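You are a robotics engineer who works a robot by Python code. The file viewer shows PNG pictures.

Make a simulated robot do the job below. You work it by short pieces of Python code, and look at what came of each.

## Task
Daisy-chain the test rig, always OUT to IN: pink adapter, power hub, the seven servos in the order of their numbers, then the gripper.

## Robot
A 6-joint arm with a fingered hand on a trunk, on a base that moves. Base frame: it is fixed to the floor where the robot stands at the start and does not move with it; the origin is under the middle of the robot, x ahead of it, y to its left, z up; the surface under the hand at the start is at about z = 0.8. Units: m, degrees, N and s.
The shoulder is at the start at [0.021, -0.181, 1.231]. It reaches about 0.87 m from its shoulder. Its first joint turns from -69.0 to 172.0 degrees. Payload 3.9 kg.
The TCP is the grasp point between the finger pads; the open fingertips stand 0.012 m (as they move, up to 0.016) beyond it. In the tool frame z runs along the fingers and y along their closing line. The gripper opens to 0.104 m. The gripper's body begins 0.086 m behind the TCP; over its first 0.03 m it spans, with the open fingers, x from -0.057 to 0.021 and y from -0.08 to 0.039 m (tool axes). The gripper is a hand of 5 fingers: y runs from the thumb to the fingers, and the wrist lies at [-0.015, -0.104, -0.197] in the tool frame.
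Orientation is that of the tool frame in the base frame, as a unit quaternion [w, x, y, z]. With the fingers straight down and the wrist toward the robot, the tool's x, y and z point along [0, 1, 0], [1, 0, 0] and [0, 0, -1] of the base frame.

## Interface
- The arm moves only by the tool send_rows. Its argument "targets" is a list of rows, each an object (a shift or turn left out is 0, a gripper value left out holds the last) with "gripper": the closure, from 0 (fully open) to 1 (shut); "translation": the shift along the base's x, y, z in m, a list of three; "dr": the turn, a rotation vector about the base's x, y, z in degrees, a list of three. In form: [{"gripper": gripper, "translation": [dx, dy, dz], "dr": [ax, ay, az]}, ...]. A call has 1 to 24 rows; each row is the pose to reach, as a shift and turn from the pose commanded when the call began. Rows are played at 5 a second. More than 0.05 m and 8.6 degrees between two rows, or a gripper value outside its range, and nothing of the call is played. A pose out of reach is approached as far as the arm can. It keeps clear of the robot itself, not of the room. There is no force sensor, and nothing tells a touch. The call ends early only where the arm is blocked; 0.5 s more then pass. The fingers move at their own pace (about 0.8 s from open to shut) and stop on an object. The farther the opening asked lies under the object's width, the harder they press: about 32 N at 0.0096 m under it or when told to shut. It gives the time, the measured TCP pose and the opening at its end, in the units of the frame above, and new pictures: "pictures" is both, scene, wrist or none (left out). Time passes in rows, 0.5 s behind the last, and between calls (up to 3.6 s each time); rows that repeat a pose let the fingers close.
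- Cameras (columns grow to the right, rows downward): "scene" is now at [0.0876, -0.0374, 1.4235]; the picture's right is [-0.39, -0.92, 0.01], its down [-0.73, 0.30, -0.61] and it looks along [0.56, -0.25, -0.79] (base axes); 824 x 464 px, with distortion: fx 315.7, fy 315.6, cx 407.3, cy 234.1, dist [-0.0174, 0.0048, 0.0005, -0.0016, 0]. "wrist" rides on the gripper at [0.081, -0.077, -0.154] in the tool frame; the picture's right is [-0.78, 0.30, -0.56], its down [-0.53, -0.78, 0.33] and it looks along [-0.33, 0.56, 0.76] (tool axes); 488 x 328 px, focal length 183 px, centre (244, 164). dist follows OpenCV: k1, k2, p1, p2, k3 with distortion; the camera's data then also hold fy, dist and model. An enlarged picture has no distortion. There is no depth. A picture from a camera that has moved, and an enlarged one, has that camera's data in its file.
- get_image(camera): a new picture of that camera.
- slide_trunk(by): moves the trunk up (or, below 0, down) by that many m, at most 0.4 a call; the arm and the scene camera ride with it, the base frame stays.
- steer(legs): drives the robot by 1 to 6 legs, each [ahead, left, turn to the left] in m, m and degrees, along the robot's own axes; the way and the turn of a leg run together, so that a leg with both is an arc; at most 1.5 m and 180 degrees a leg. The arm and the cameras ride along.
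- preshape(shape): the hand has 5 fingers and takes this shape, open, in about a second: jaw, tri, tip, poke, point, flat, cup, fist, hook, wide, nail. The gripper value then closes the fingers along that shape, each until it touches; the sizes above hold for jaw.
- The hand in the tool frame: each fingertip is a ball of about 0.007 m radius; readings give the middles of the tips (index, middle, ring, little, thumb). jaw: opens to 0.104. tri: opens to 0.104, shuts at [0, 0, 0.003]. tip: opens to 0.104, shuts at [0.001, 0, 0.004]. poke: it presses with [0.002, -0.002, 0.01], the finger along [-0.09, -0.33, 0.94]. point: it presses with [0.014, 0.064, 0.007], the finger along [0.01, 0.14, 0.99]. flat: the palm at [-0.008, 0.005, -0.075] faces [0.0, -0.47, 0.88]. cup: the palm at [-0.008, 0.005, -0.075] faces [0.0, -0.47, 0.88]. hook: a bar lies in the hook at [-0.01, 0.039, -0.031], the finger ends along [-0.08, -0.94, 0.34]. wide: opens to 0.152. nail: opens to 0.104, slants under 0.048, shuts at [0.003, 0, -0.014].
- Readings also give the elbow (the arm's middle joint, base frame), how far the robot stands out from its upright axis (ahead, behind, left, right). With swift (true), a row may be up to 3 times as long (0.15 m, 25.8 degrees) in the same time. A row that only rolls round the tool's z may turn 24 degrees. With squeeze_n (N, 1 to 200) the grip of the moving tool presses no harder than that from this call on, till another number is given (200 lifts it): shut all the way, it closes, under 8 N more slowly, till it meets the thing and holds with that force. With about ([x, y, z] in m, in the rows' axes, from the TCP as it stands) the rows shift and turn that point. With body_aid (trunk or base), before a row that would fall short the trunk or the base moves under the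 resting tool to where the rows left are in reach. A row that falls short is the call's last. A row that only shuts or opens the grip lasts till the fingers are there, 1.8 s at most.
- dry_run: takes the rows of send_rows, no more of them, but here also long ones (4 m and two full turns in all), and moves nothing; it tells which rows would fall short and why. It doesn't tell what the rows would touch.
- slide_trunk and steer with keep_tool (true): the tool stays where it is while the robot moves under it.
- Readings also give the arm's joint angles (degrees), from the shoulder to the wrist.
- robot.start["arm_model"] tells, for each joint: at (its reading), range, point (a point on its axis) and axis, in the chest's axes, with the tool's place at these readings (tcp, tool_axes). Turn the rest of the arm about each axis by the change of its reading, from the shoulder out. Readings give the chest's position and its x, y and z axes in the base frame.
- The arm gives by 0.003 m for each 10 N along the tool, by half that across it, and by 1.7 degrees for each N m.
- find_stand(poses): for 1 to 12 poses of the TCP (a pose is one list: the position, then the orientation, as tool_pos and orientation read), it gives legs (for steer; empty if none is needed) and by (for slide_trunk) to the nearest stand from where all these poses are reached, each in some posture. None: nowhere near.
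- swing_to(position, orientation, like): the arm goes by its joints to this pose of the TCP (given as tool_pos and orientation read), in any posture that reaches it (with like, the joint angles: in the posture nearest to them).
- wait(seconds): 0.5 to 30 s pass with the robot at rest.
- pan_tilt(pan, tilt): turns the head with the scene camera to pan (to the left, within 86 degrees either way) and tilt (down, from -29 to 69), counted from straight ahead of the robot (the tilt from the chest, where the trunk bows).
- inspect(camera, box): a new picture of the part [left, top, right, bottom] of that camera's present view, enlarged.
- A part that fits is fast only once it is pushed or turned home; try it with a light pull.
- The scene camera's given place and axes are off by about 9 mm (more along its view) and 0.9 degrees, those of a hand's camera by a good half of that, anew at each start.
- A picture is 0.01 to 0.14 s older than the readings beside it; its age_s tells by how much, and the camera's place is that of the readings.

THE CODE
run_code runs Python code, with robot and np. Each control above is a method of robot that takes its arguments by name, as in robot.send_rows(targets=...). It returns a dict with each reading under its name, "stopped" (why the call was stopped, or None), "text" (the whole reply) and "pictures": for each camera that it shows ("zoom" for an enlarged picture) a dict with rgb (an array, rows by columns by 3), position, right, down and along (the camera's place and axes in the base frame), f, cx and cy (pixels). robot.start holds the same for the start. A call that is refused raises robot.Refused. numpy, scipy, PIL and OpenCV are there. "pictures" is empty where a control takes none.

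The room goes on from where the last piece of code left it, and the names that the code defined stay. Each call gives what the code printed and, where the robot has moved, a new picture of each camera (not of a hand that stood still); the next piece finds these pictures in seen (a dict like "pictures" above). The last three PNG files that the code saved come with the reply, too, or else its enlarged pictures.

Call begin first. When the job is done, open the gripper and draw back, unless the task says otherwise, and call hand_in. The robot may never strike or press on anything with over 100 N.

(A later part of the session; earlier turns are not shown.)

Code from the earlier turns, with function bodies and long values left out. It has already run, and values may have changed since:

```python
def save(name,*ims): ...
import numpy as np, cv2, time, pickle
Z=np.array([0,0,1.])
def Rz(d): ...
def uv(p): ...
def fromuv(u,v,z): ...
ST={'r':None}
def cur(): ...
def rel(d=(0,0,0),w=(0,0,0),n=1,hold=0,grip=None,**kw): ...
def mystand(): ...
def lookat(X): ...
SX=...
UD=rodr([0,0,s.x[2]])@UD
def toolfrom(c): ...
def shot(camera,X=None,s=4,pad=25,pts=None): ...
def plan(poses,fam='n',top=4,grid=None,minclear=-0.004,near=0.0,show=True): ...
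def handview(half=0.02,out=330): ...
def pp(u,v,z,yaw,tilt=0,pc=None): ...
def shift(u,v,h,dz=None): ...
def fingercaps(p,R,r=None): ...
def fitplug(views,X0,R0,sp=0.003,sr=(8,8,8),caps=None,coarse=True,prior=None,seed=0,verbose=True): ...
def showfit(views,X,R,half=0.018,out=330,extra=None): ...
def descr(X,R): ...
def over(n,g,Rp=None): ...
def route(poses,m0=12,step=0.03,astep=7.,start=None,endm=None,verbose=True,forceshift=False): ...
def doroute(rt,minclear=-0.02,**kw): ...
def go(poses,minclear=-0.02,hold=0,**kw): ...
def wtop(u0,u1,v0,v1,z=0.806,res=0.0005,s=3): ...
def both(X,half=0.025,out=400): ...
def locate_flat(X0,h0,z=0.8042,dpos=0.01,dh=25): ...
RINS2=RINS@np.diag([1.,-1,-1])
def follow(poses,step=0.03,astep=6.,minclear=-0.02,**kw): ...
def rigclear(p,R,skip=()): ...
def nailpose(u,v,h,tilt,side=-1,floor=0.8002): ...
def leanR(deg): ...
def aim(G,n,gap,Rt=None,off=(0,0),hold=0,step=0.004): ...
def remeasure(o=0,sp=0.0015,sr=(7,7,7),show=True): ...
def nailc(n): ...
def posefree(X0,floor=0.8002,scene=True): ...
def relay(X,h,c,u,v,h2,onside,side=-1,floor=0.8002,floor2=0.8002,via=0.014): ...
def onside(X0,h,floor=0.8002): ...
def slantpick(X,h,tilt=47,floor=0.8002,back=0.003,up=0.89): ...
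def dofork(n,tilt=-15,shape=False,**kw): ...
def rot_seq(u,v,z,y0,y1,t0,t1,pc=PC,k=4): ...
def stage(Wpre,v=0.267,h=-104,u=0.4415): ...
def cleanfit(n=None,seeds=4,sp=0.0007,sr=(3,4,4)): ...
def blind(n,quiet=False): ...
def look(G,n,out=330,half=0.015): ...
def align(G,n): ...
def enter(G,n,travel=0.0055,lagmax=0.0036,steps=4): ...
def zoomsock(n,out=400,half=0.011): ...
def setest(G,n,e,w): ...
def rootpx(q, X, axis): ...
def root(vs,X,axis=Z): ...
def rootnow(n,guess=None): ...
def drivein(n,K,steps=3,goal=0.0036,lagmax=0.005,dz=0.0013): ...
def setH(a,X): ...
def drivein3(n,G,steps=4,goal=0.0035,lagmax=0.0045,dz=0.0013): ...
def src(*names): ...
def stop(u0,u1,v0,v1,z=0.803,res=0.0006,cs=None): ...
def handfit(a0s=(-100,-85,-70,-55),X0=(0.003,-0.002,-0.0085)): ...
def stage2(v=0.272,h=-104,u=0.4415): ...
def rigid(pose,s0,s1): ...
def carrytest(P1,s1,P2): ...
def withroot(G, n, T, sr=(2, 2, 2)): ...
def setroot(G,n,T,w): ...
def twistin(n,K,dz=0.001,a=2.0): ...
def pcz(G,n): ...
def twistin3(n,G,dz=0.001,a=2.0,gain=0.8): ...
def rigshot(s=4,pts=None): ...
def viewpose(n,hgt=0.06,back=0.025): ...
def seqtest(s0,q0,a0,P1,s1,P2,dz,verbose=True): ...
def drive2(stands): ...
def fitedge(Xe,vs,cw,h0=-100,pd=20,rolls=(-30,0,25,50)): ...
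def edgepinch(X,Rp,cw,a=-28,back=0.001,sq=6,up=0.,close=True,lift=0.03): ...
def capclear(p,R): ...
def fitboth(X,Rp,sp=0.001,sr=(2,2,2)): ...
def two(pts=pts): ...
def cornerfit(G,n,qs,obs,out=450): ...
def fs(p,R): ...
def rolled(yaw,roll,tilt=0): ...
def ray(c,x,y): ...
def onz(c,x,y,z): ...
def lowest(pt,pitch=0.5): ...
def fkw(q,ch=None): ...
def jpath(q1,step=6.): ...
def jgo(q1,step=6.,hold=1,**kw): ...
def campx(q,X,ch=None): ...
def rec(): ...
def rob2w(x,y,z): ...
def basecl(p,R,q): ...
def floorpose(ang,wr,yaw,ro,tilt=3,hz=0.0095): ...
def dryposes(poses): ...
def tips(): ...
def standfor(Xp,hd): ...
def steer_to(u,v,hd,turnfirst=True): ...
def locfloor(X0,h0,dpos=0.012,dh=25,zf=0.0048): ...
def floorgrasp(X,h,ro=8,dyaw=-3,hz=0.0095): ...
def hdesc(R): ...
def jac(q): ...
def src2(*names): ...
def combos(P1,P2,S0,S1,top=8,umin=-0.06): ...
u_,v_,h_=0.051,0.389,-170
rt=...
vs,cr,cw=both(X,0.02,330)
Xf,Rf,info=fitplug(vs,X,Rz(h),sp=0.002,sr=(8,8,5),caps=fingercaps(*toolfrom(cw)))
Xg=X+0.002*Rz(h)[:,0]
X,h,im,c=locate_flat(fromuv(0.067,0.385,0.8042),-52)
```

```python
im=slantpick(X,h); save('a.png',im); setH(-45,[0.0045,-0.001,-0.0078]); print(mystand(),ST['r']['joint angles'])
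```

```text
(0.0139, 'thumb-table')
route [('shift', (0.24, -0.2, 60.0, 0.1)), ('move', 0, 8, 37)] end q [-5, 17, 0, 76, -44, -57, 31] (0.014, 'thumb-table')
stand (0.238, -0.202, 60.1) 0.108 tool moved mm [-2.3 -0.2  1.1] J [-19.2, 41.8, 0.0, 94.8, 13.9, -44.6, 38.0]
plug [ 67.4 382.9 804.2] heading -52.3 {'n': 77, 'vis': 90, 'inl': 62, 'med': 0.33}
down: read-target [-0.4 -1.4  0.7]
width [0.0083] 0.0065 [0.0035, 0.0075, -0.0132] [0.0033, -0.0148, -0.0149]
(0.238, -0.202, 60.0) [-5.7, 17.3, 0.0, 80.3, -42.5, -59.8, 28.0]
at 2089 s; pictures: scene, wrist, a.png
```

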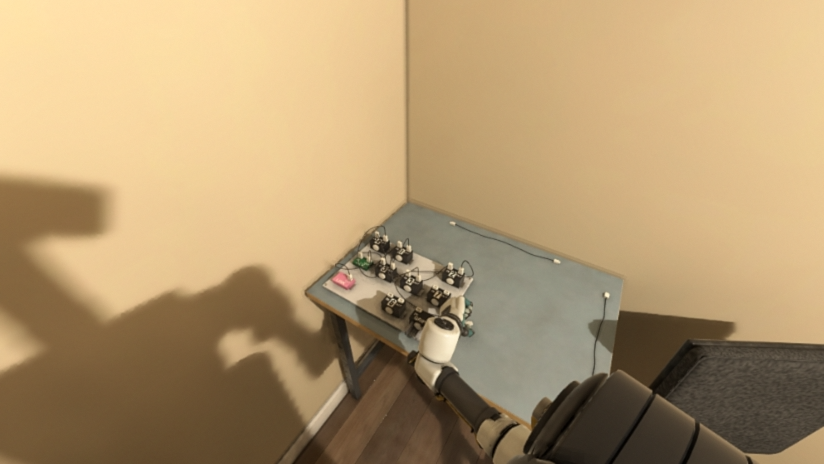

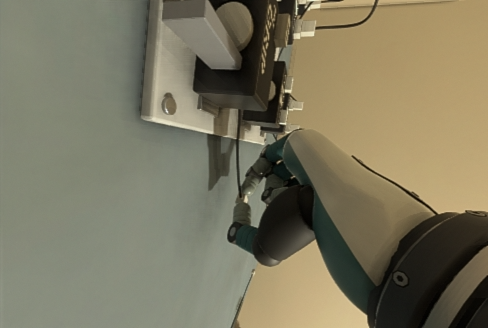

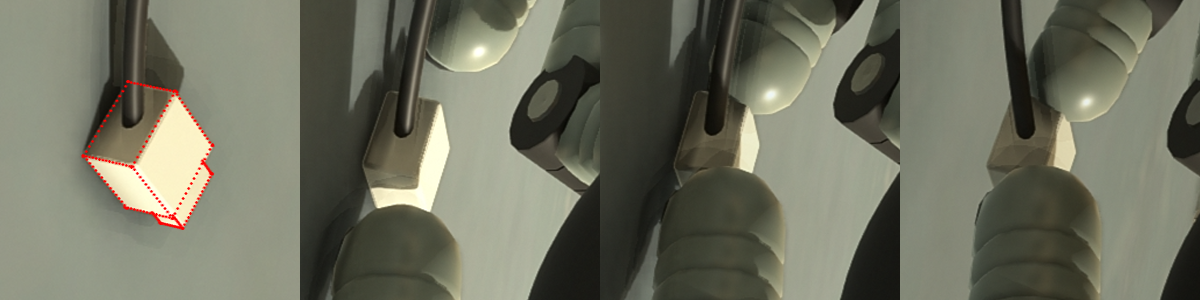

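```python
n='6I'
p,R=cur()
SW=[(p+0.04*Z,R),pp(0.05,0.37,0.92,135,20),pp(-0.03,0.28,0.99,150,0),pp(-0.15,0.18,1.0,165,-15),pp(-0.27,0.18,0.98,169,-25)]
FIN=[pp(-0.24,0.235,0.93,169,-35),pp(-0.185,0.30,0.905,169,-42),over(n,0.025,RINS2)]
rt=route(SW,tail=FIN[:1],m0=12,endm=15)
rt2=route(SW+FIN,tail=[over(n,0,RINS2)],m0=12,endm=25)
print(rigclear(*over(n,0,RINS2)))
```

```text
route [('move', 0, 23, 22)] end q [44, 18, 0, 46, 60, -75, -25] (0.035, 'index-7')
route [('move', 0, 25, 19), ('shift', (0.24, -0.08, 60.0, 0.1)), ('move', 25, 31, 37)] end q [29, 25, 0, 55, 77, -77, -27] (0.005, 'palm-3I')
(0.005, 'palm-3I')
at 2089 s; pictures: none, as the robot has not moved
```

```python
r=doroute(rt,hold=1); print(r['grip_width'],r['joint angles'])
lookat(fromuv(-0.18,0.33,0.86))
RP=[fromuv(-0.38,0.16,0.8),fromuv(0.05,0.24,0.8),fromuv(-0.33,0.54,0.93),fromuv(0.02,0.54,0.85),fromuv(-0.3,0.16,1.0)]
save('b.png',rigshot(3,RP))
```

```text
0.0 [37.5, 9.8, 0.0, 71.5, 41.4, -80.7, -10.9]
at 2096 s; pictures: scene, wrist, b.png
```

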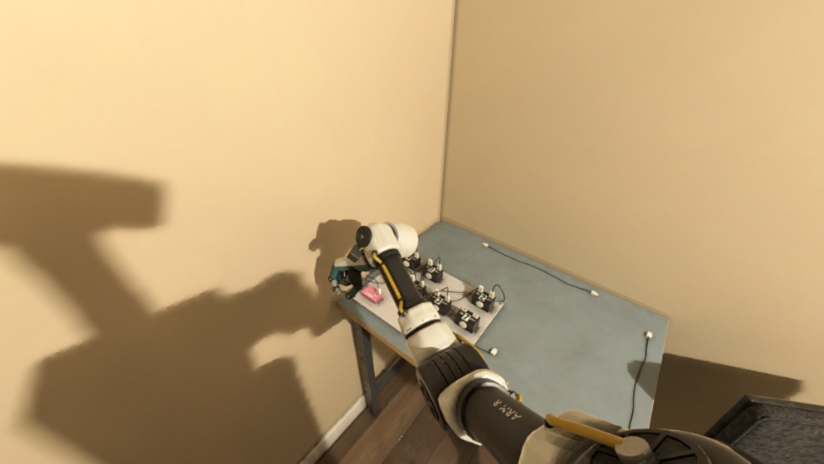

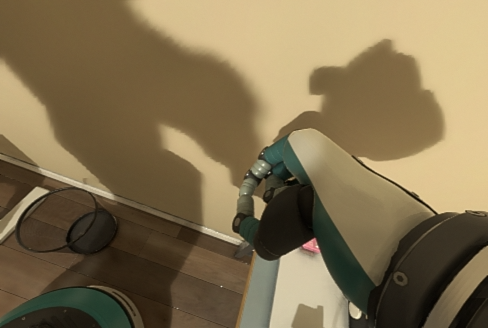

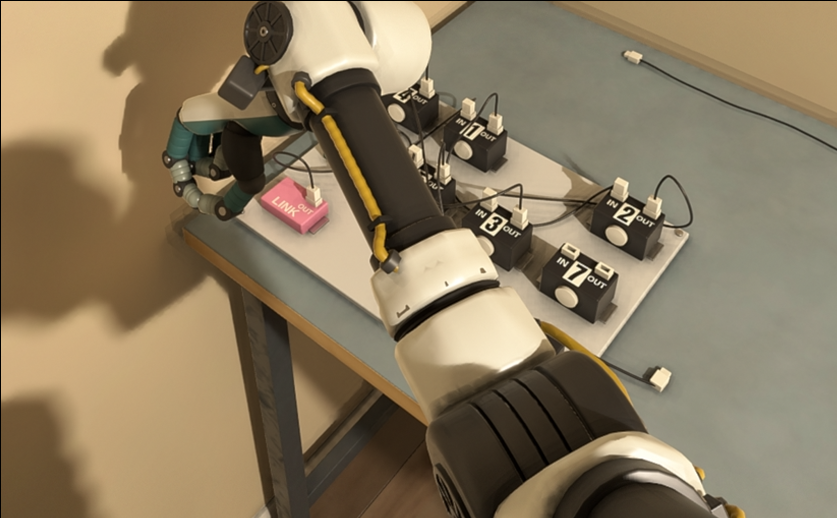

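```python
r=rel(grip=0.78,hold=0)
go([pp(-0.1,0.25,1.0,160,0),pp(0.06,0.37,0.93,128,5)],hold=1)
lookat(fromuv(-0.05,0.40,0.82))
m,im=wtop(-0.26,0.14,0.28,0.50,z=0.815,res=0.0004,s=2); save('a.png',im); save('b.png',m['rgb'])
```

```text
route [('move', 0, 15, 27)] end q [-29, 61, 0, 111, 18, -51, 57] (0.115, 'index-7O')
at 2103 s; pictures: scene, wrist, a.png, b.png
```

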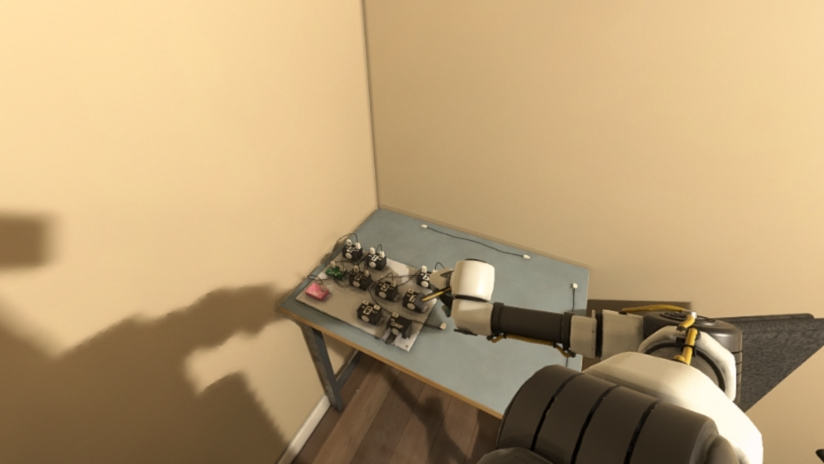

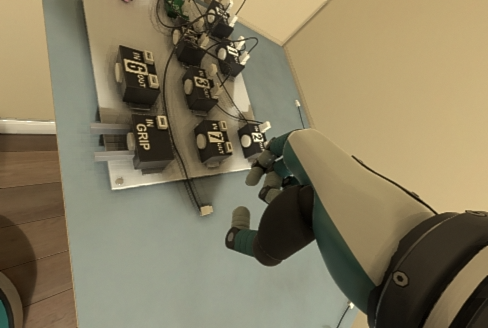

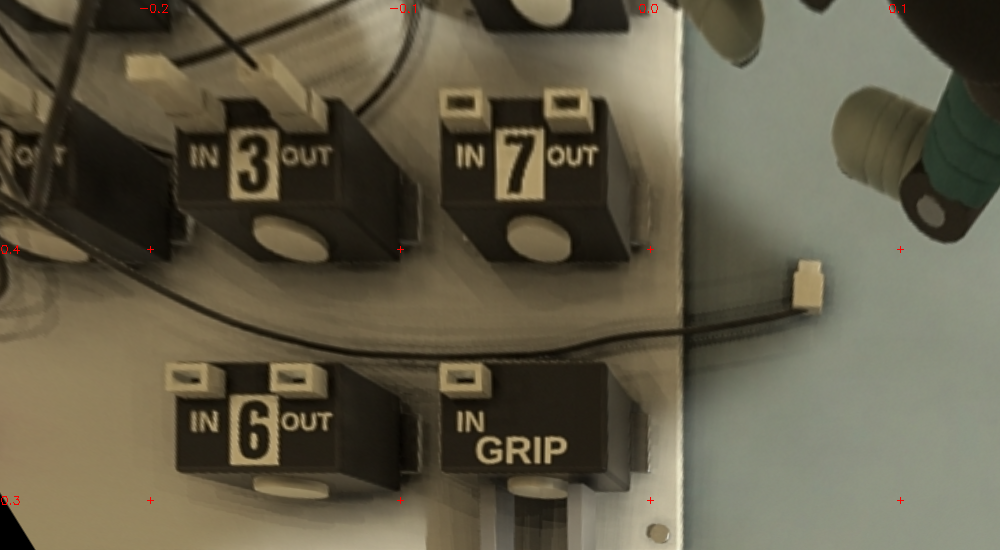

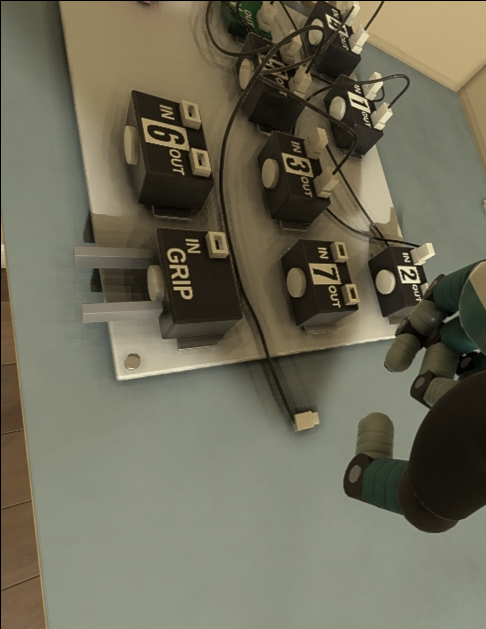

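```python
X,h,im,c=locate_flat(fromuv(0.068,0.387,0.8042),-11)
print(rigclear(*nailpose(*uv(X)[:2],h,47)))
im2=slantpick(X,h,back=0.001); save('a.png',np.concatenate([im,im2],1))
im=handfit(a0s=(-55,-45,-35),X0=(0.0035,-0.002,-0.009)); save('b.png',im)
```

```text
plug [ 63.7 388.3 804.2] heading -13.8 {'n': 104, 'vis': 111, 'inl': 70, 'med': 0.39}
(0.0139, 'thumb-table')
(0.0139, 'thumb-table')
route [('move', 0, 12, 24)] end q [-18, 29, 0, 79, -38, -19, 20] (0.014, 'thumb-table')
plug [ 63.8 388.2 804.2] heading -13.5 {'n': 70, 'vis': 90, 'inl': 62, 'med': 0.3}
down: read-target [ 0.4 -1.3 -1. ]
width [0.0102, 0.0056] 0.0043 [0.0035, 0.0082, -0.0117] [0.0029, -0.0153, -0.0137]
{'n': 25, 'vis': 44, 'inl': 20, 'med': 0.16} [0.41, 0.38, 0.31]
in tool [ 1.4  2.6 -8.9] a -44.7 yaw 14.6 roll -1.3 | tips in plug frame [-1.9  6.3  0.3] [ -8.8 -16.2   2.7] w 0.0043
at 2111 s; pictures: scene, wrist, a.png, b.png
```

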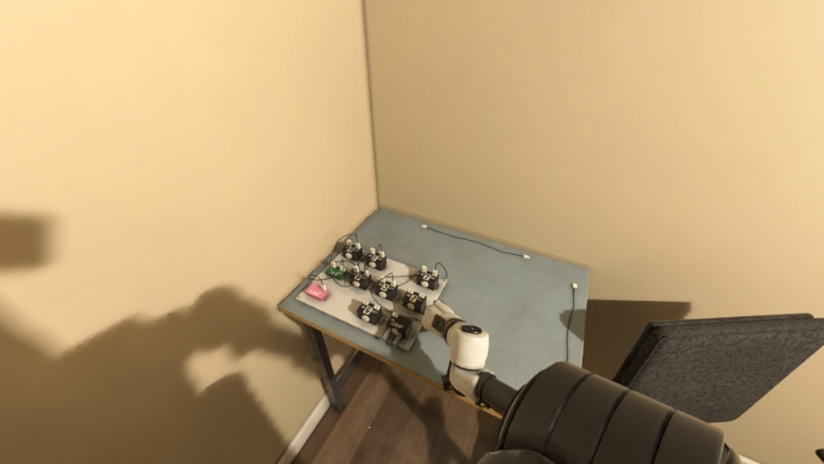

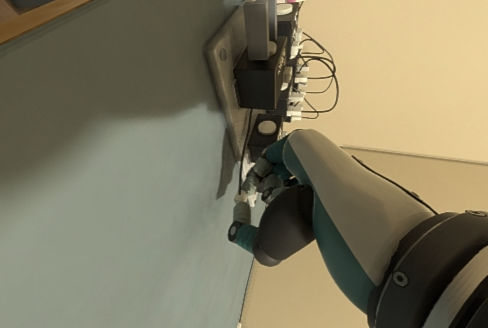

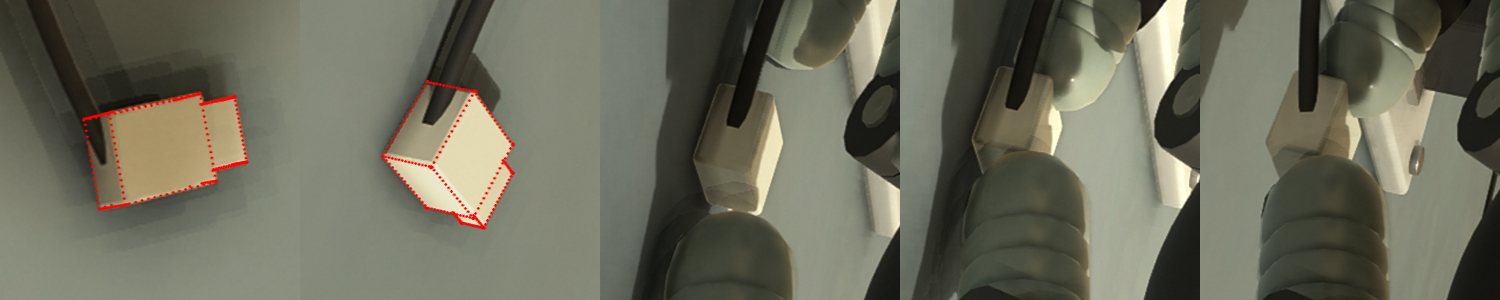

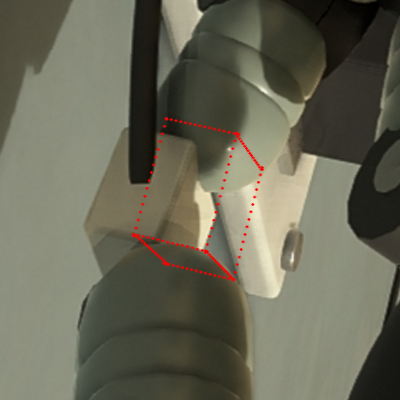

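```python
i0=handview(out=400)
im=handfit(a0s=(-60,-50,-40,-30),X0=(0.0075,-0.002,-0.009))
r=rel(hold=4); print(r['grip_width'],r['fingertips'][0],r['fingertips'][4])
save('b.png',np.concatenate([i0,im,handview(out=400)],1))
```

```text
{'n': 25, 'vis': 35, 'inl': 24, 'med': 0.13} [0.65, 0.62, 0.62, 0.28]
in tool [ 4.9 -0.5 -6.3] a -44.8 yaw -4.2 roll -1.2 | tips in plug frame [-3.4  8.5  4.6] [ -2.7 -14.9   6.9] w 0.0043
0.0043 [0.0035, 0.0082, -0.0117] [0.0029, -0.0153, -0.0137]
at 2112 s; pictures: scene, wrist, b.png
```

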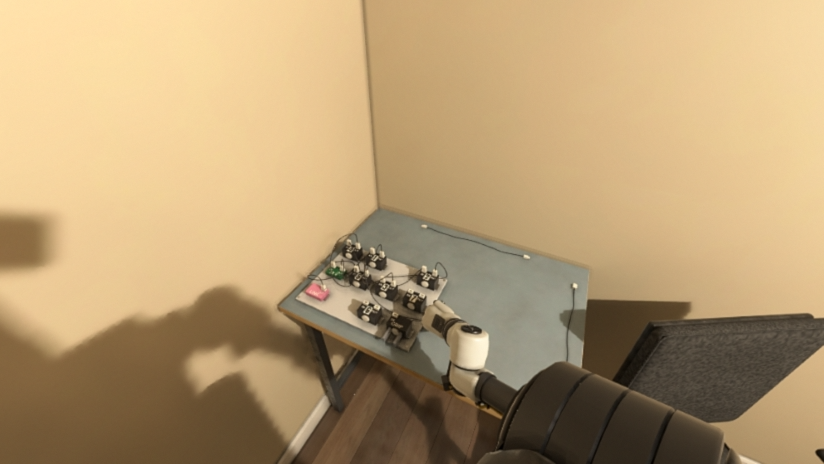

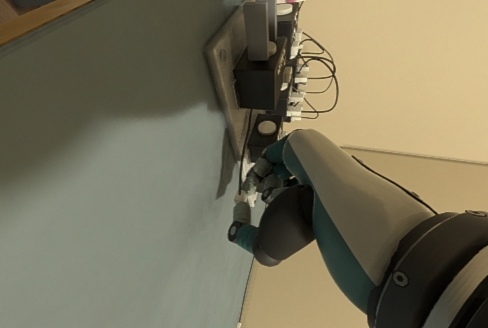

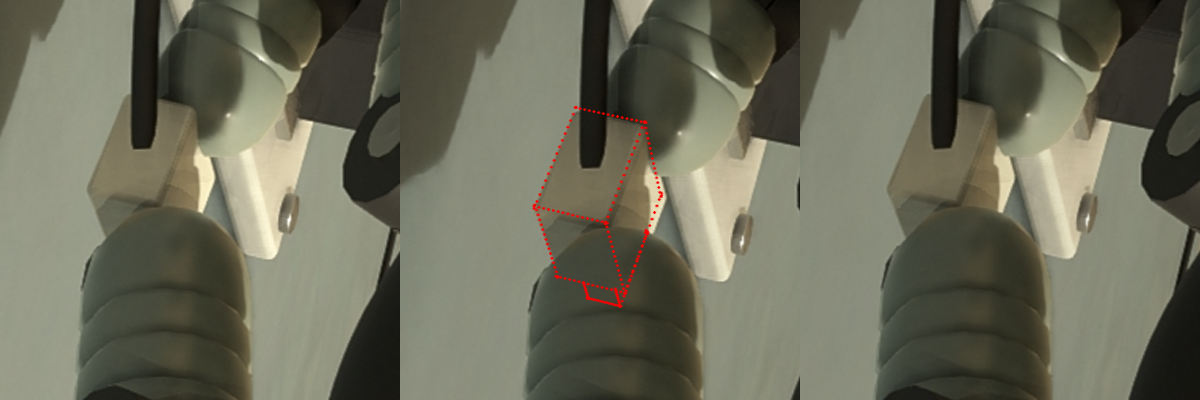

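```python
ims=[]
p,R=cur()
for pose in [(p+0.03*Z,R),pp(0.06,0.385,0.89,166,30),pp(0.05,0.375,0.92,166,10)]:
    r=follow([pose],step=0.012,astep=4); print(r['grip_width'],r['fingertips'][0],r['fingertips'][4],r['joint angles']); ims.append(handview(out=330))
    if r['grip_width']<0.001: break
save('b.png',np.concatenate(ims,1))
```

```text
0.0043 [0.0035, 0.0082, -0.0117] [0.0029, -0.0153, -0.0137] [-23.4, 34.7, 0.0, 94.2, -23.8, -29.7, 10.7]
0.0043 [0.0035, 0.0082, -0.0117] [0.0029, -0.0153, -0.0137] [-26.6, 48.8, 0.0, 103.7, 8.7, -36.1, 7.0]
0.0044 [0.0035, 0.0082, -0.0117] [0.0029, -0.0153, -0.0137] [-32.5, 70.4, 0.0, 106.9, 42.4, -28.4, 12.6]
at 2116 s; pictures: scene, wrist, b.png
```

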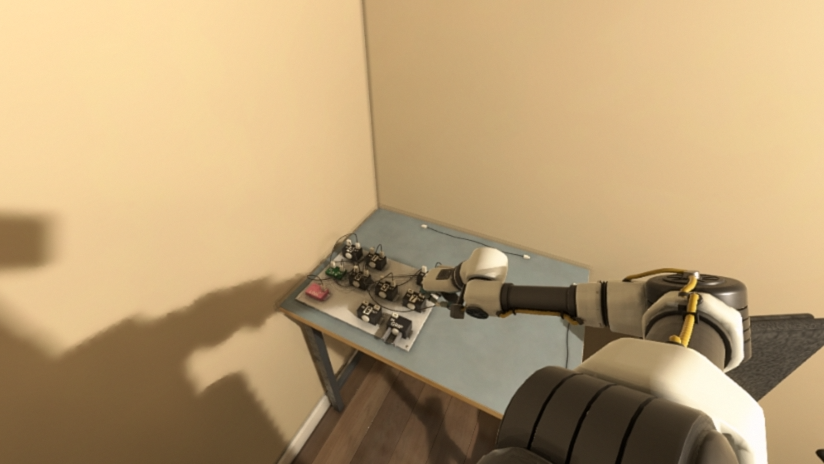

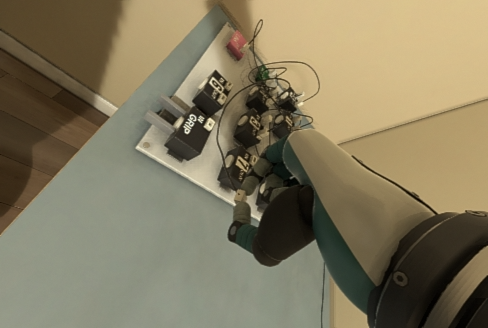

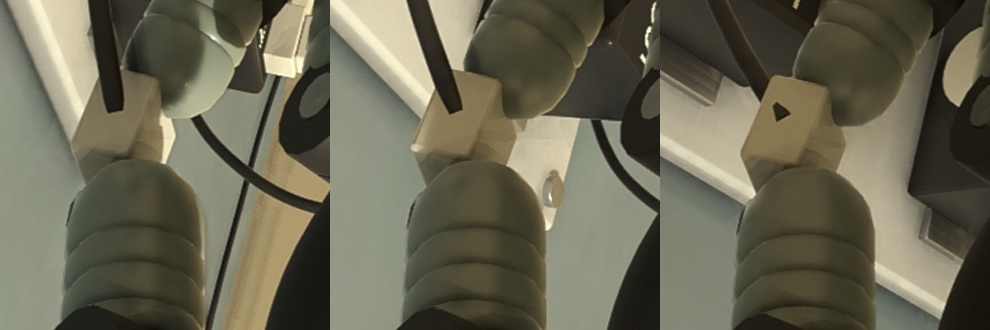

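```python
ims=[]
for pose in [pp(0.02,0.34,0.97,165,0),pp(-0.04,0.27,1.0,165,-10),pp(-0.15,0.19,1.0,167,-18)]:
    r=follow([pose],step=0.015,astep=4); print(r['grip_width'],r['fingertips'][0],r['fingertips'][4],r['joint angles']); ims.append(handview(out=330))
    if r['grip_width']<0.001: break
save('b.png',np.concatenate(ims,1))
```

```text
Traceback (most recent call last):
  File "code469", line 3, in <module>
    r=follow([pose],step=0.015,astep=4); print(r['grip_width'],r['fingertips'][0],r['fingertips'][4],r['joint angles']); ims.append(handview(out=330))
RuntimeError: {'ok': False, 'at': 3, 'n': 5, 'q': array([-37.,  84.,   0., 111.,  51., -22.,  24.]), 'e': np.float64(0.003061733629475866)}
at 2116 s; pictures: none, as the robot has not moved
```

```python
SW=[pp(0.0,0.35,0.95,165,0),pp(-0.06,0.28,0.98,165,-10),pp(-0.15,0.19,0.99,167,-18),pp(-0.27,0.18,0.98,169,-25)]
rt=route(SW,tail=FIN[:1],m0=14,endm=15)
SW=[pp(0.0,0.35,0.94,150,5),pp(-0.06,0.28,0.98,150,-5),pp(-0.15,0.19,0.99,165,-15),pp(-0.27,0.18,0.98,169,-25)]
rt=route(SW,tail=FIN[:1],m0=14,endm=15)
```

```text
route [('move', 0, 17, 30)] end q [44, 18, 0, 46, 60, -75, -25] (0.097, 'index-lwall')
route [('move', 0, 17, 29)] end q [44, 18, 0, 46, 60, -75, -25] (0.097, 'index-lwall')
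at 2116 s; pictures: none, as the robot has not moved
```

```python
SW=[pp(0.0,0.35,0.95,165,0),pp(-0.06,0.28,0.98,165,-10),pp(-0.15,0.19,0.99,167,-18),pp(-0.27,0.18,0.98,169,-25)]
ims=[]
for pose in SW[:3]:
    r=follow([pose],step=0.015,astep=4); print(r['grip_width'],r['fingertips'][0],r['fingertips'][4],r['joint angles']); ims.append(handview(out=330))
    if r['grip_width']<0.001: break
save('b.png',np.concatenate(ims,1))
```

```text
0.0044 [0.0035, 0.0082, -0.0117] [0.0029, -0.0153, -0.0137] [-14.9, 62.3, 0.0, 106.9, 59.5, -46.2, -0.6]
0.0044 [0.0035, 0.0082, -0.0117] [0.0029, -0.0153, -0.0137] [-0.1, 46.6, 0.0, 110.7, 56.6, -66.9, 2.9]
0.0044 [0.0035, 0.0082, -0.0117] [0.0029, -0.0153, -0.0137] [15.8, 21.0, 0.0, 105.3, 44.0, -84.9, 0.2]
at 2123 s; pictures: scene, wrist, b.png
```

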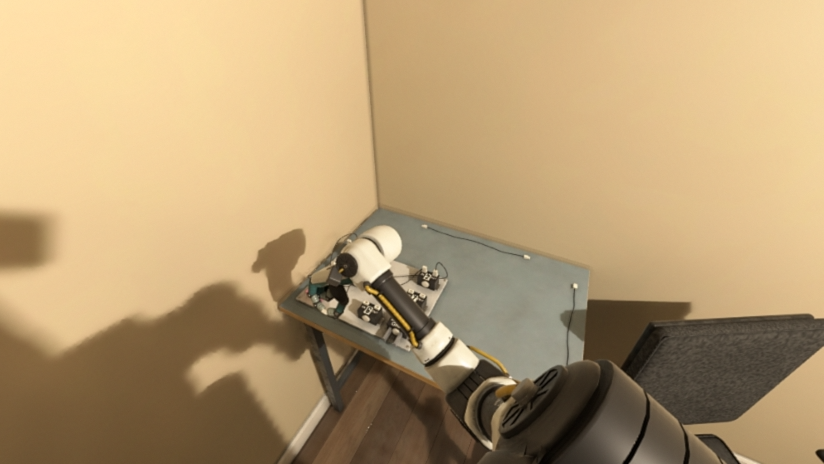

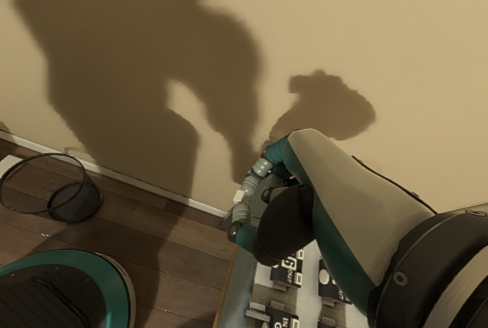

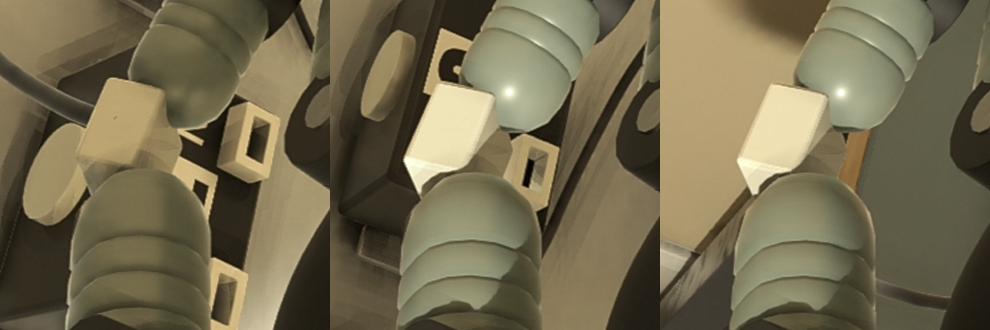

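```python
r=follow([SW[3]],step=0.015,astep=4); print(r['grip_width'],r['joint angles'])
r=follow([pp(-0.255,0.215,0.945,169,-30)],step=0.015,astep=4); print(r['grip_width'],r['joint angles'])
lookat(fromuv(-0.18,0.33,0.86))
save('a.png',handview(out=400)); save('b.png',rigshot(3,RP))
```

```text
0.0045 [37.5, 9.7, 0.0, 71.6, 41.4, -80.2, -11.5]
0.0042 [39.4, 14.8, 0.0, 59.4, 52.0, -75.8, -18.3]
at 2128 s; pictures: scene, wrist, a.png, b.png
```

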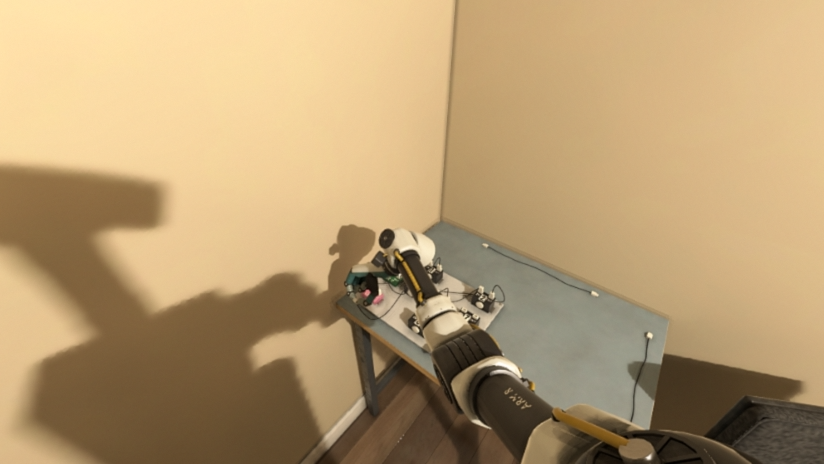

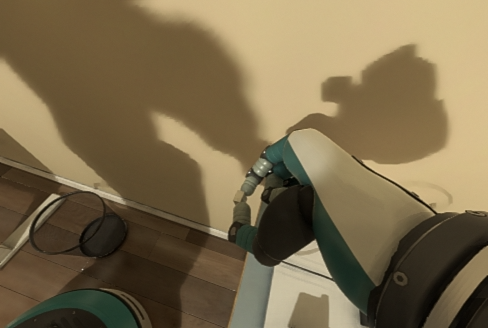

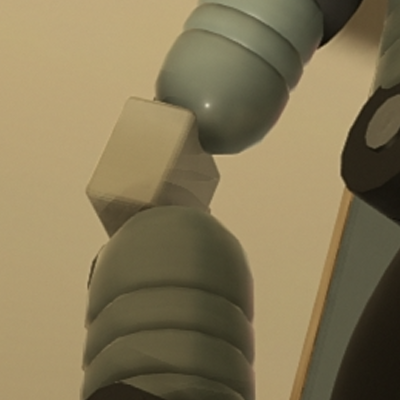

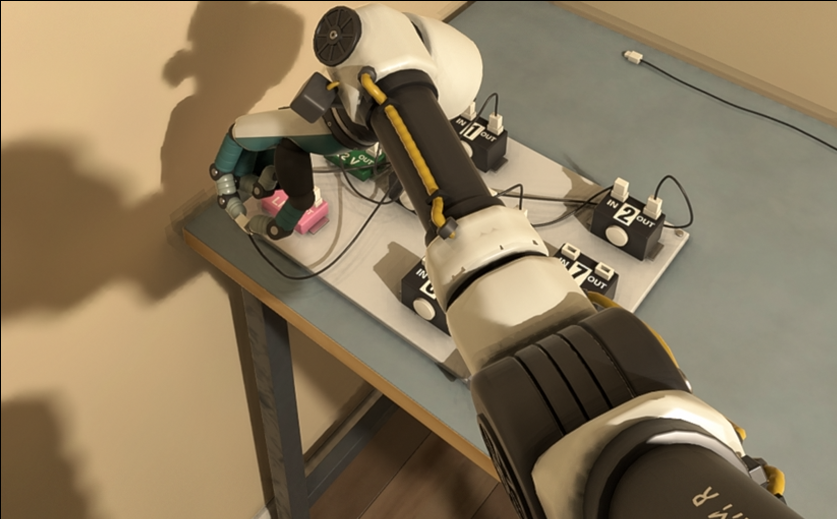

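```python
im=handfit(a0s=(-50,-40,-30),X0=(0.005,-0.002,-0.008)); save('a.png',im)
FIN=[pp(-0.21,0.215,0.895,169,-33),pp(-0.17,0.265,0.89,169,-35),over(n,0.025,RINS2)]
o=plan([cur()]+FIN+[over(n,0,RINS2)],top=8); print(rigclear(*over(n,-0.006,RINS2)))
```

```text
{'n': 38, 'vis': 42, 'inl': 36, 'med': 0.18} [0.8, 0.8, 0.8]
in tool [ 5.3 -2.  -7.3] a -49.3 yaw -2.1 roll -4.9 | tips in plug frame [-2.   9.2  3.6] [ -1.9 -12.8   7.5] w 0.0042
feasible 164
   (44, (0.24, -0.08, 80.0, 0.1), [[7, 32, 0, 99, 55, -63, 14], [-3, 35, 0, 100, 61, -54, 11], [-11, 48, 0, 99, 79, -44, 4], [1, 52, 0, 66, 117, -64, -30], [5, 48, 0, 59, 114, -67, -34]], (-0.002, 'palm-3I'))
   (42, (0.28, -0.12, 80.0, 0.01), [[19, 41, 0, 98, 63, -71, 18], [6, 46, 0, 102, 70, -59, 17], [-5, 62, 0, 100, 91, -45, 9], [10, 60, 0, 67, 119, -69, -22], [12, 56, 0, 62, 116, -71, -25]], (-0.002, 'palm-3I'))
   (41, (0.2, -0.08, 70.0, 0.1), [[12, 19, 0, 100, 49, -74, 6], [3, 23, 0, 101, 56, -66, 3], [-3, 36, 0, 100, 72, -59, 0], [9, 43, 0, 69, 104, -72, -26], [12, 40, 0, 62, 102, -73, -31]], (-0.002, 'palm-3I'))
   (39, (0.24, -0.04, 80.0, 0.1), [[7, 25, 0, 103, 48, -67, 16], [-3, 28, 0, 104, 53, -58, 13], [-12, 42, 0, 104, 69, -47, 11], [-4, 52, 0, 77, 115, -57, -24], [-1, 48, 0, 71, 113, -60, -28]], (-0.002, 'palm-3I'))
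   (37, (0.16, -0.12, 70.0, 0.1), [[5, 31, 0, 104, 59, -68, 8], [-4, 34, 0, 103, 67, -59, 3], [-10, 47, 0, 99, 85, -51, -5], [7, 49, 0, 63, 111, -75, -33], [11, 45, 0, 56, 108, -77, -37]], (-0.002, 'palm-3I'))
   (37, (0.2, -0.12, 80.0, 0.1), [[-3, 45, 0, 103, 66, -54, 15], [-12, 47, 0, 102, 73, -45, 9], [-21, 60, 0, 98, 98, -34, -6], [-2, 57, 0, 60, 126, -68, -38], [3, 52, 0, 53, 121, -72, -41]], (-0.002, 'palm-3I'))
   (37, (0.28, -0.08, 80.0, 0.01), [[19, 35, 0, 103, 56, -74, 22], [6, 40, 0, 107, 62, -63, 22], [-6, 58, 0, 107, 80, -47, 18], [3, 62, 0, 78, 121, -61, -17], [5, 58, 0, 74, 117, -63, -19]], (-0.002, 'palm-3I'))
   (36, (0.2, -0.08, 80.0, 0.1), [[-2, 38, 0, 108, 57, -58, 19], [-12, 40, 0, 107, 63, -48, 14], [-22, 55, 0, 105, 84, -35, 6], [-10, 58, 0, 73, 128, -59, -34], [-6, 53, 0, 67, 123, -62, -36]], (-0.002, 'palm-3I'))
(-0.0076, 'palm-3I')
at 2128 s; pictures: a.png
```

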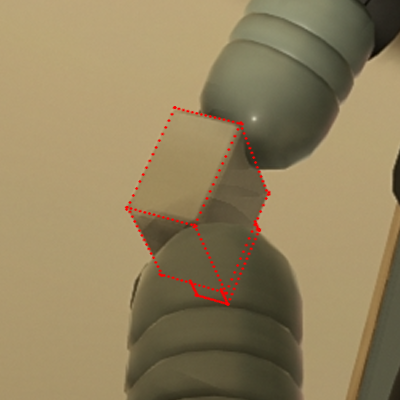

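```python
shift(0.2,-0.10,71); print(ST['r']['grip_width'])
ims=[]
lookat(SX[n]*0.6+0.4*fromuv(-0.18,0.42,0.84))
RP=[fromuv(-0.34,0.20,0.8),fromuv(-0.05,0.22,0.8),fromuv(-0.3,0.46,0.92),fromuv(-0.06,0.46,0.85)]
for pose in FIN[:2]:
    r=follow([pose],step=0.012,astep=4); print(r['grip_width'],r['joint angles']); ims.append(rigshot(4,RP))
save('a.png',ims[0]); save('b.png',ims[1])
```

```text
stand (0.201, -0.099, 71.1) 0.109 tool moved mm [-1.9 -1.5 -0.6] J [11.5, 23.4, 0.0, 98.2, 52.5, -71.9, 5.7]
0.0042
0.0041 [2.5, 26.9, 0.0, 98.2, 59.6, -63.6, 1.7]
0.0041 [-3.3, 38.7, 0.0, 96.8, 74.4, -56.6, -2.1]
at 2136 s; pictures: scene, wrist, a.png, b.png
```

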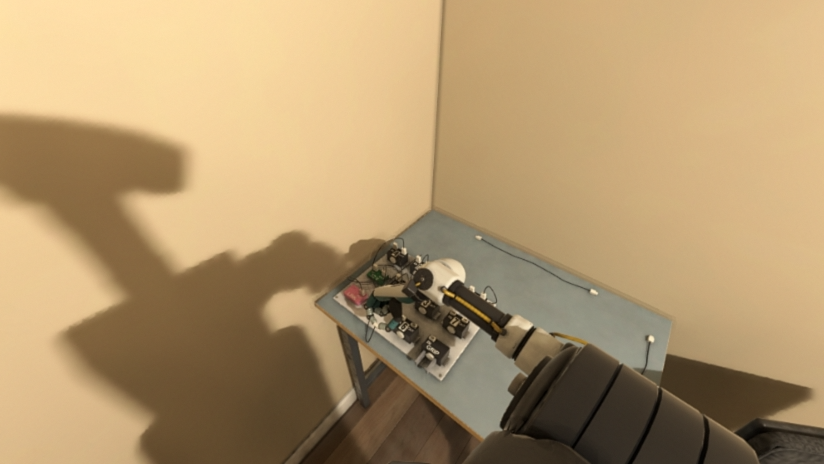

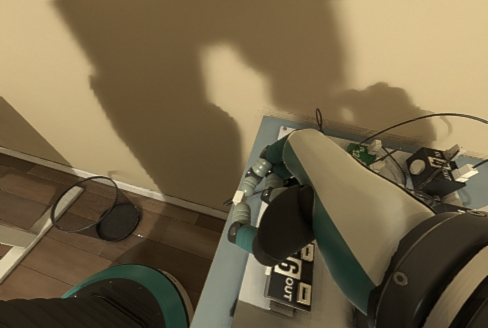

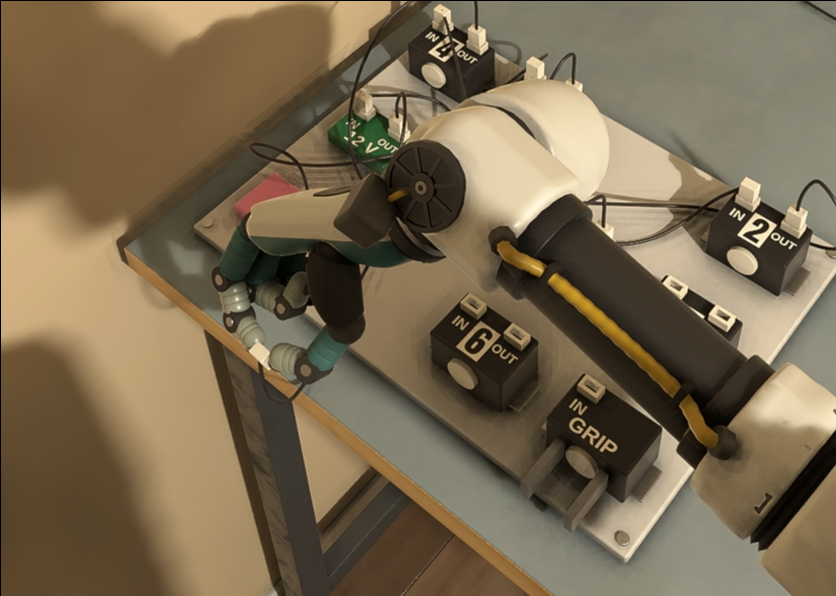

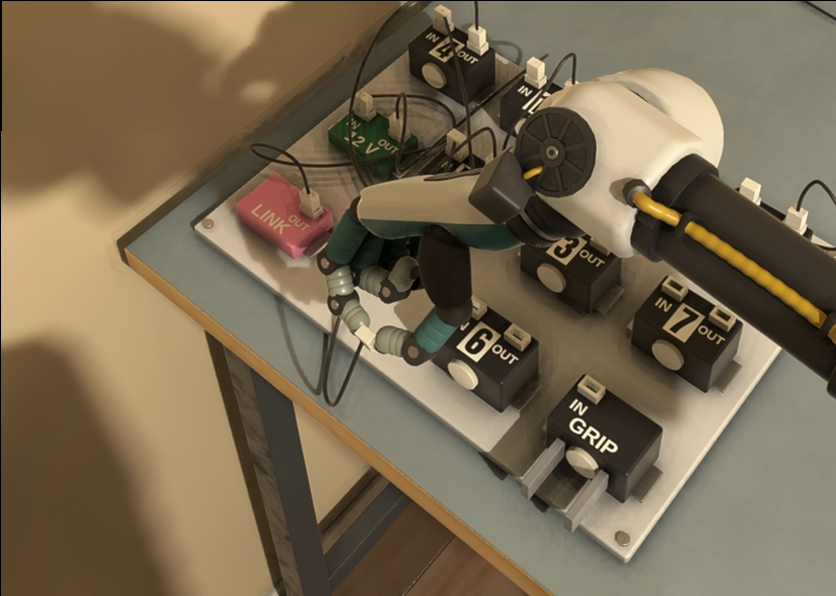

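```python
r=follow([over(n,0.035,RINS2),over(n,0.018,RINS2)],step=0.012,astep=4,hold=1); print(r['grip_width'],r['joint angles'])
G=remeasure(); save('a.png',G['im']); print(descr(G['X'],G['Rp']),np.round(uv(G['tip']-SX[n])*1000,1)); save('b.png',rigshot(4,RP))
```

```text
0.0041 [12.8, 43.0, 0.0, 60.5, 103.8, -74.9, -31.0]
{'n': 113, 'vis': 128, 'inl': 83, 'med': 0.22}
in tool [ 5.3 -2.1 -6.8] a -50.8 yaw -0.5 roll -4.3 | tips in plug frame [-1.9  9.3  4.1] [ -2.4 -12.7   7.9] w 0.0041
plug uv [-151.8  333.8  881.1] heading 44.5 pitchdown 87.8 roll 1.8 [-1.2 -1.2 17.3]
at 2139 s; pictures: scene, wrist, a.png, b.png
```

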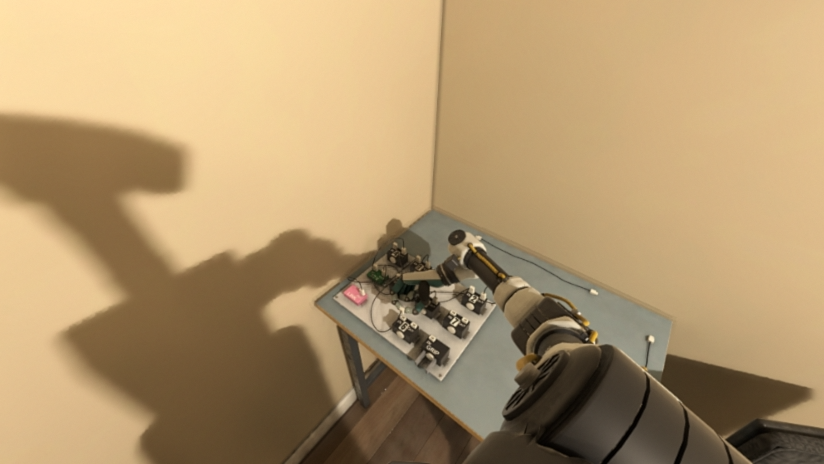

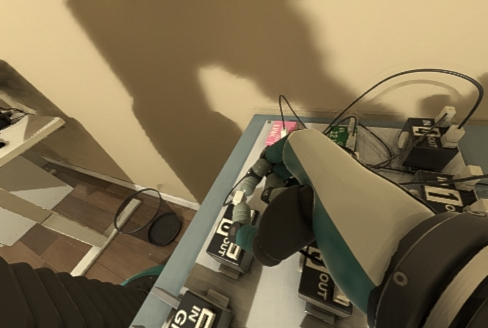

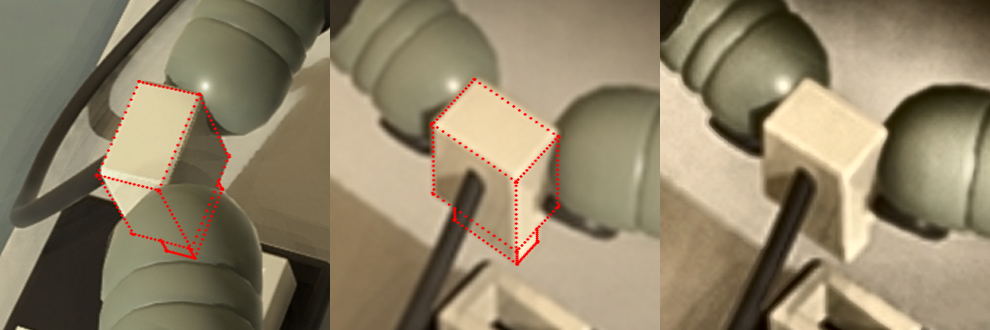

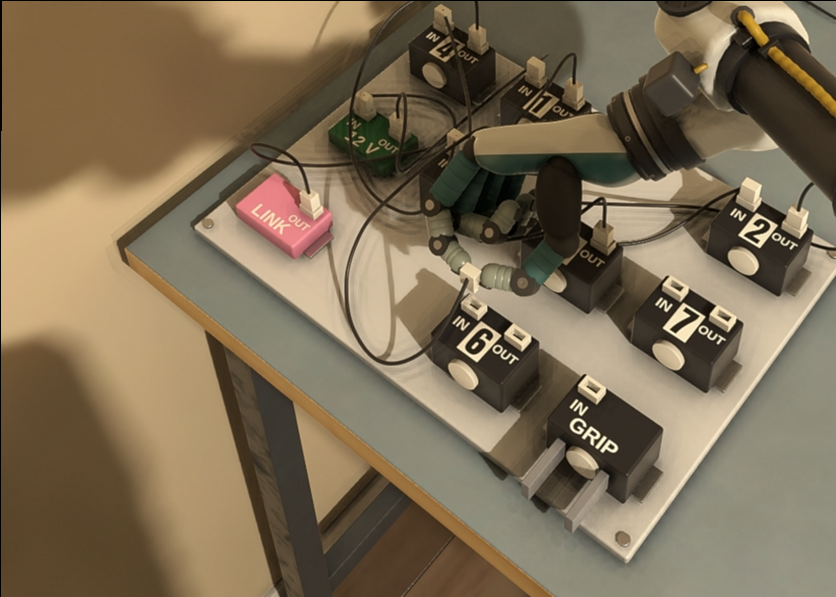

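```python
aim(G,n,0.006,leanR(2.5),hold=1); G=cleanfit(n); save('a.png',G['im']); print(rigclear(G['p'],G['R']))
pts_=[SX['3I']+0.03*Z,SX['3O']+0.03*Z,SX['6I'],SX['3I']-0.03*UD]
save('b.png',shot('scene',pts=pts_,s=6,pad=15)['rgb'])
```

```text
0.52 [0.19 0.39 6.72] [ 2.2  0.3 -0.4] {'n': 106, 'vis': 126, 'inl': 73, 'med': 0.2}
  0.51 [0.22 0.33 6.6 ] [ 1.7  0.1 -2.8] {'n': 103, 'vis': 127, 'inl': 76, 'med': 0.29}
  0.50 [0.22 0.32 6.61] [ 1.7  0.1 -2.7] {'n': 105, 'vis': 126, 'inl': 75, 'med': 0.31}
  0.50 [0.22 0.32 6.61] [ 1.7  0.1 -2.7] {'n': 105, 'vis': 126, 'inl': 75, 'med': 0.31}
in tool [ 5.3 -2.1 -6.7] a -50.8 yaw -0.3 roll -4.6 | tips in plug frame [-1.9  9.4  4.1] [ -2.4 -12.6   8. ] w 0.0041
(0.0061, 'palm-3I')
at 2140 s; pictures: scene, wrist, a.png, b.png
```

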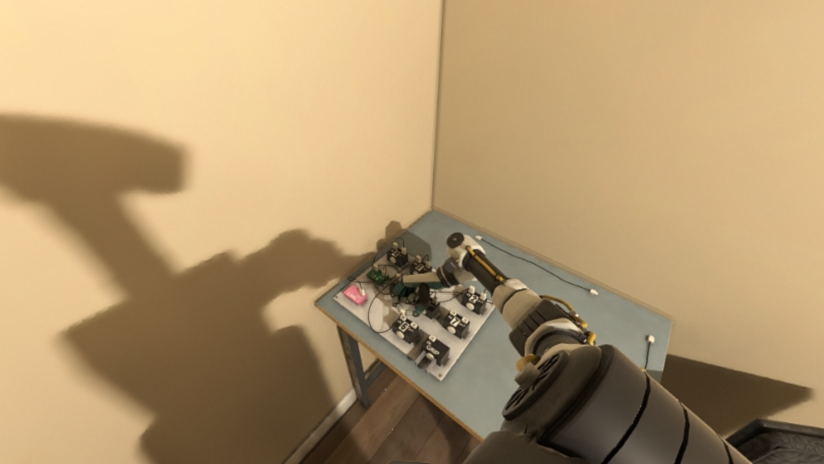

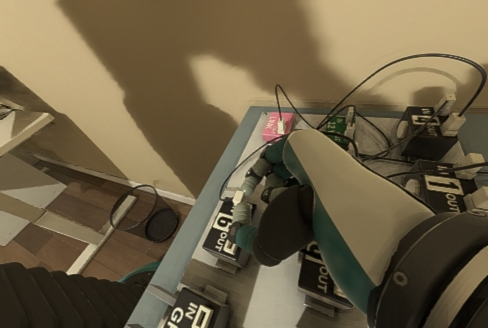

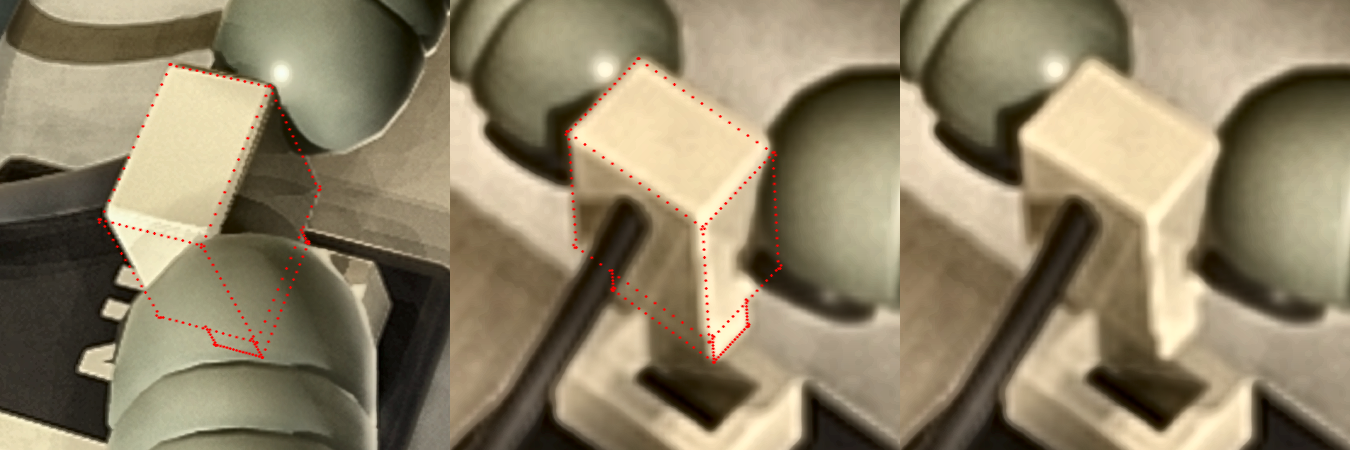

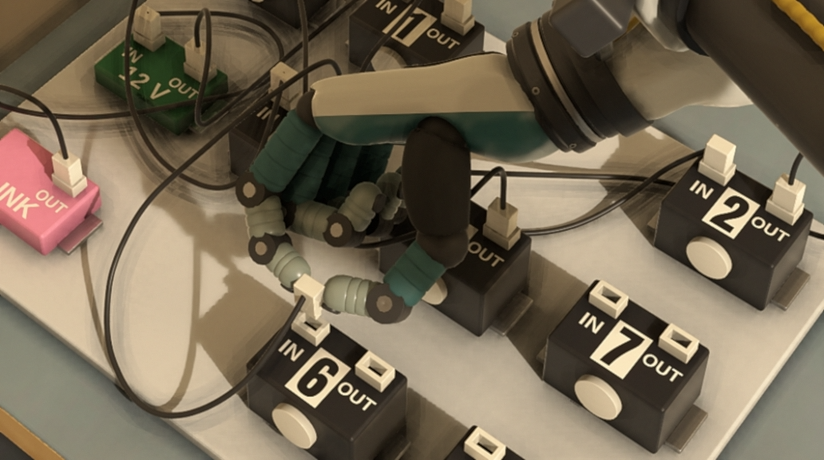

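```python
aim(G,n,0.003,leanR(2.5)); G=blind(n); G=align(G,n); i1=G['im']
G=enter(G,n,steps=0); save('a.png',i1); save('b.png',np.concatenate([G['im'],cv2.resize(G['seq'],(600,300))],1))
```

```text
6I nose [0.17 0.14 3.04] rot [ 2.9 -0.  -0.3] (11, 0.2)
6I nose [-0.26  0.04  1.16] rot [ 2.9  0.  -0.3] (11, 0.21)
6I nose [-0.29  0.26 -0.36] rot [ 2.9  0.1 -0.3] (11, 0.2)
      lag 1.0
6I depth 0.4 rot [ 2.1 -0.8 -4. ] q 0.57 w 0.0042 pinch [ 1.3  5.5 15.1]
at 2142 s; pictures: scene, wrist, a.png, b.png
```

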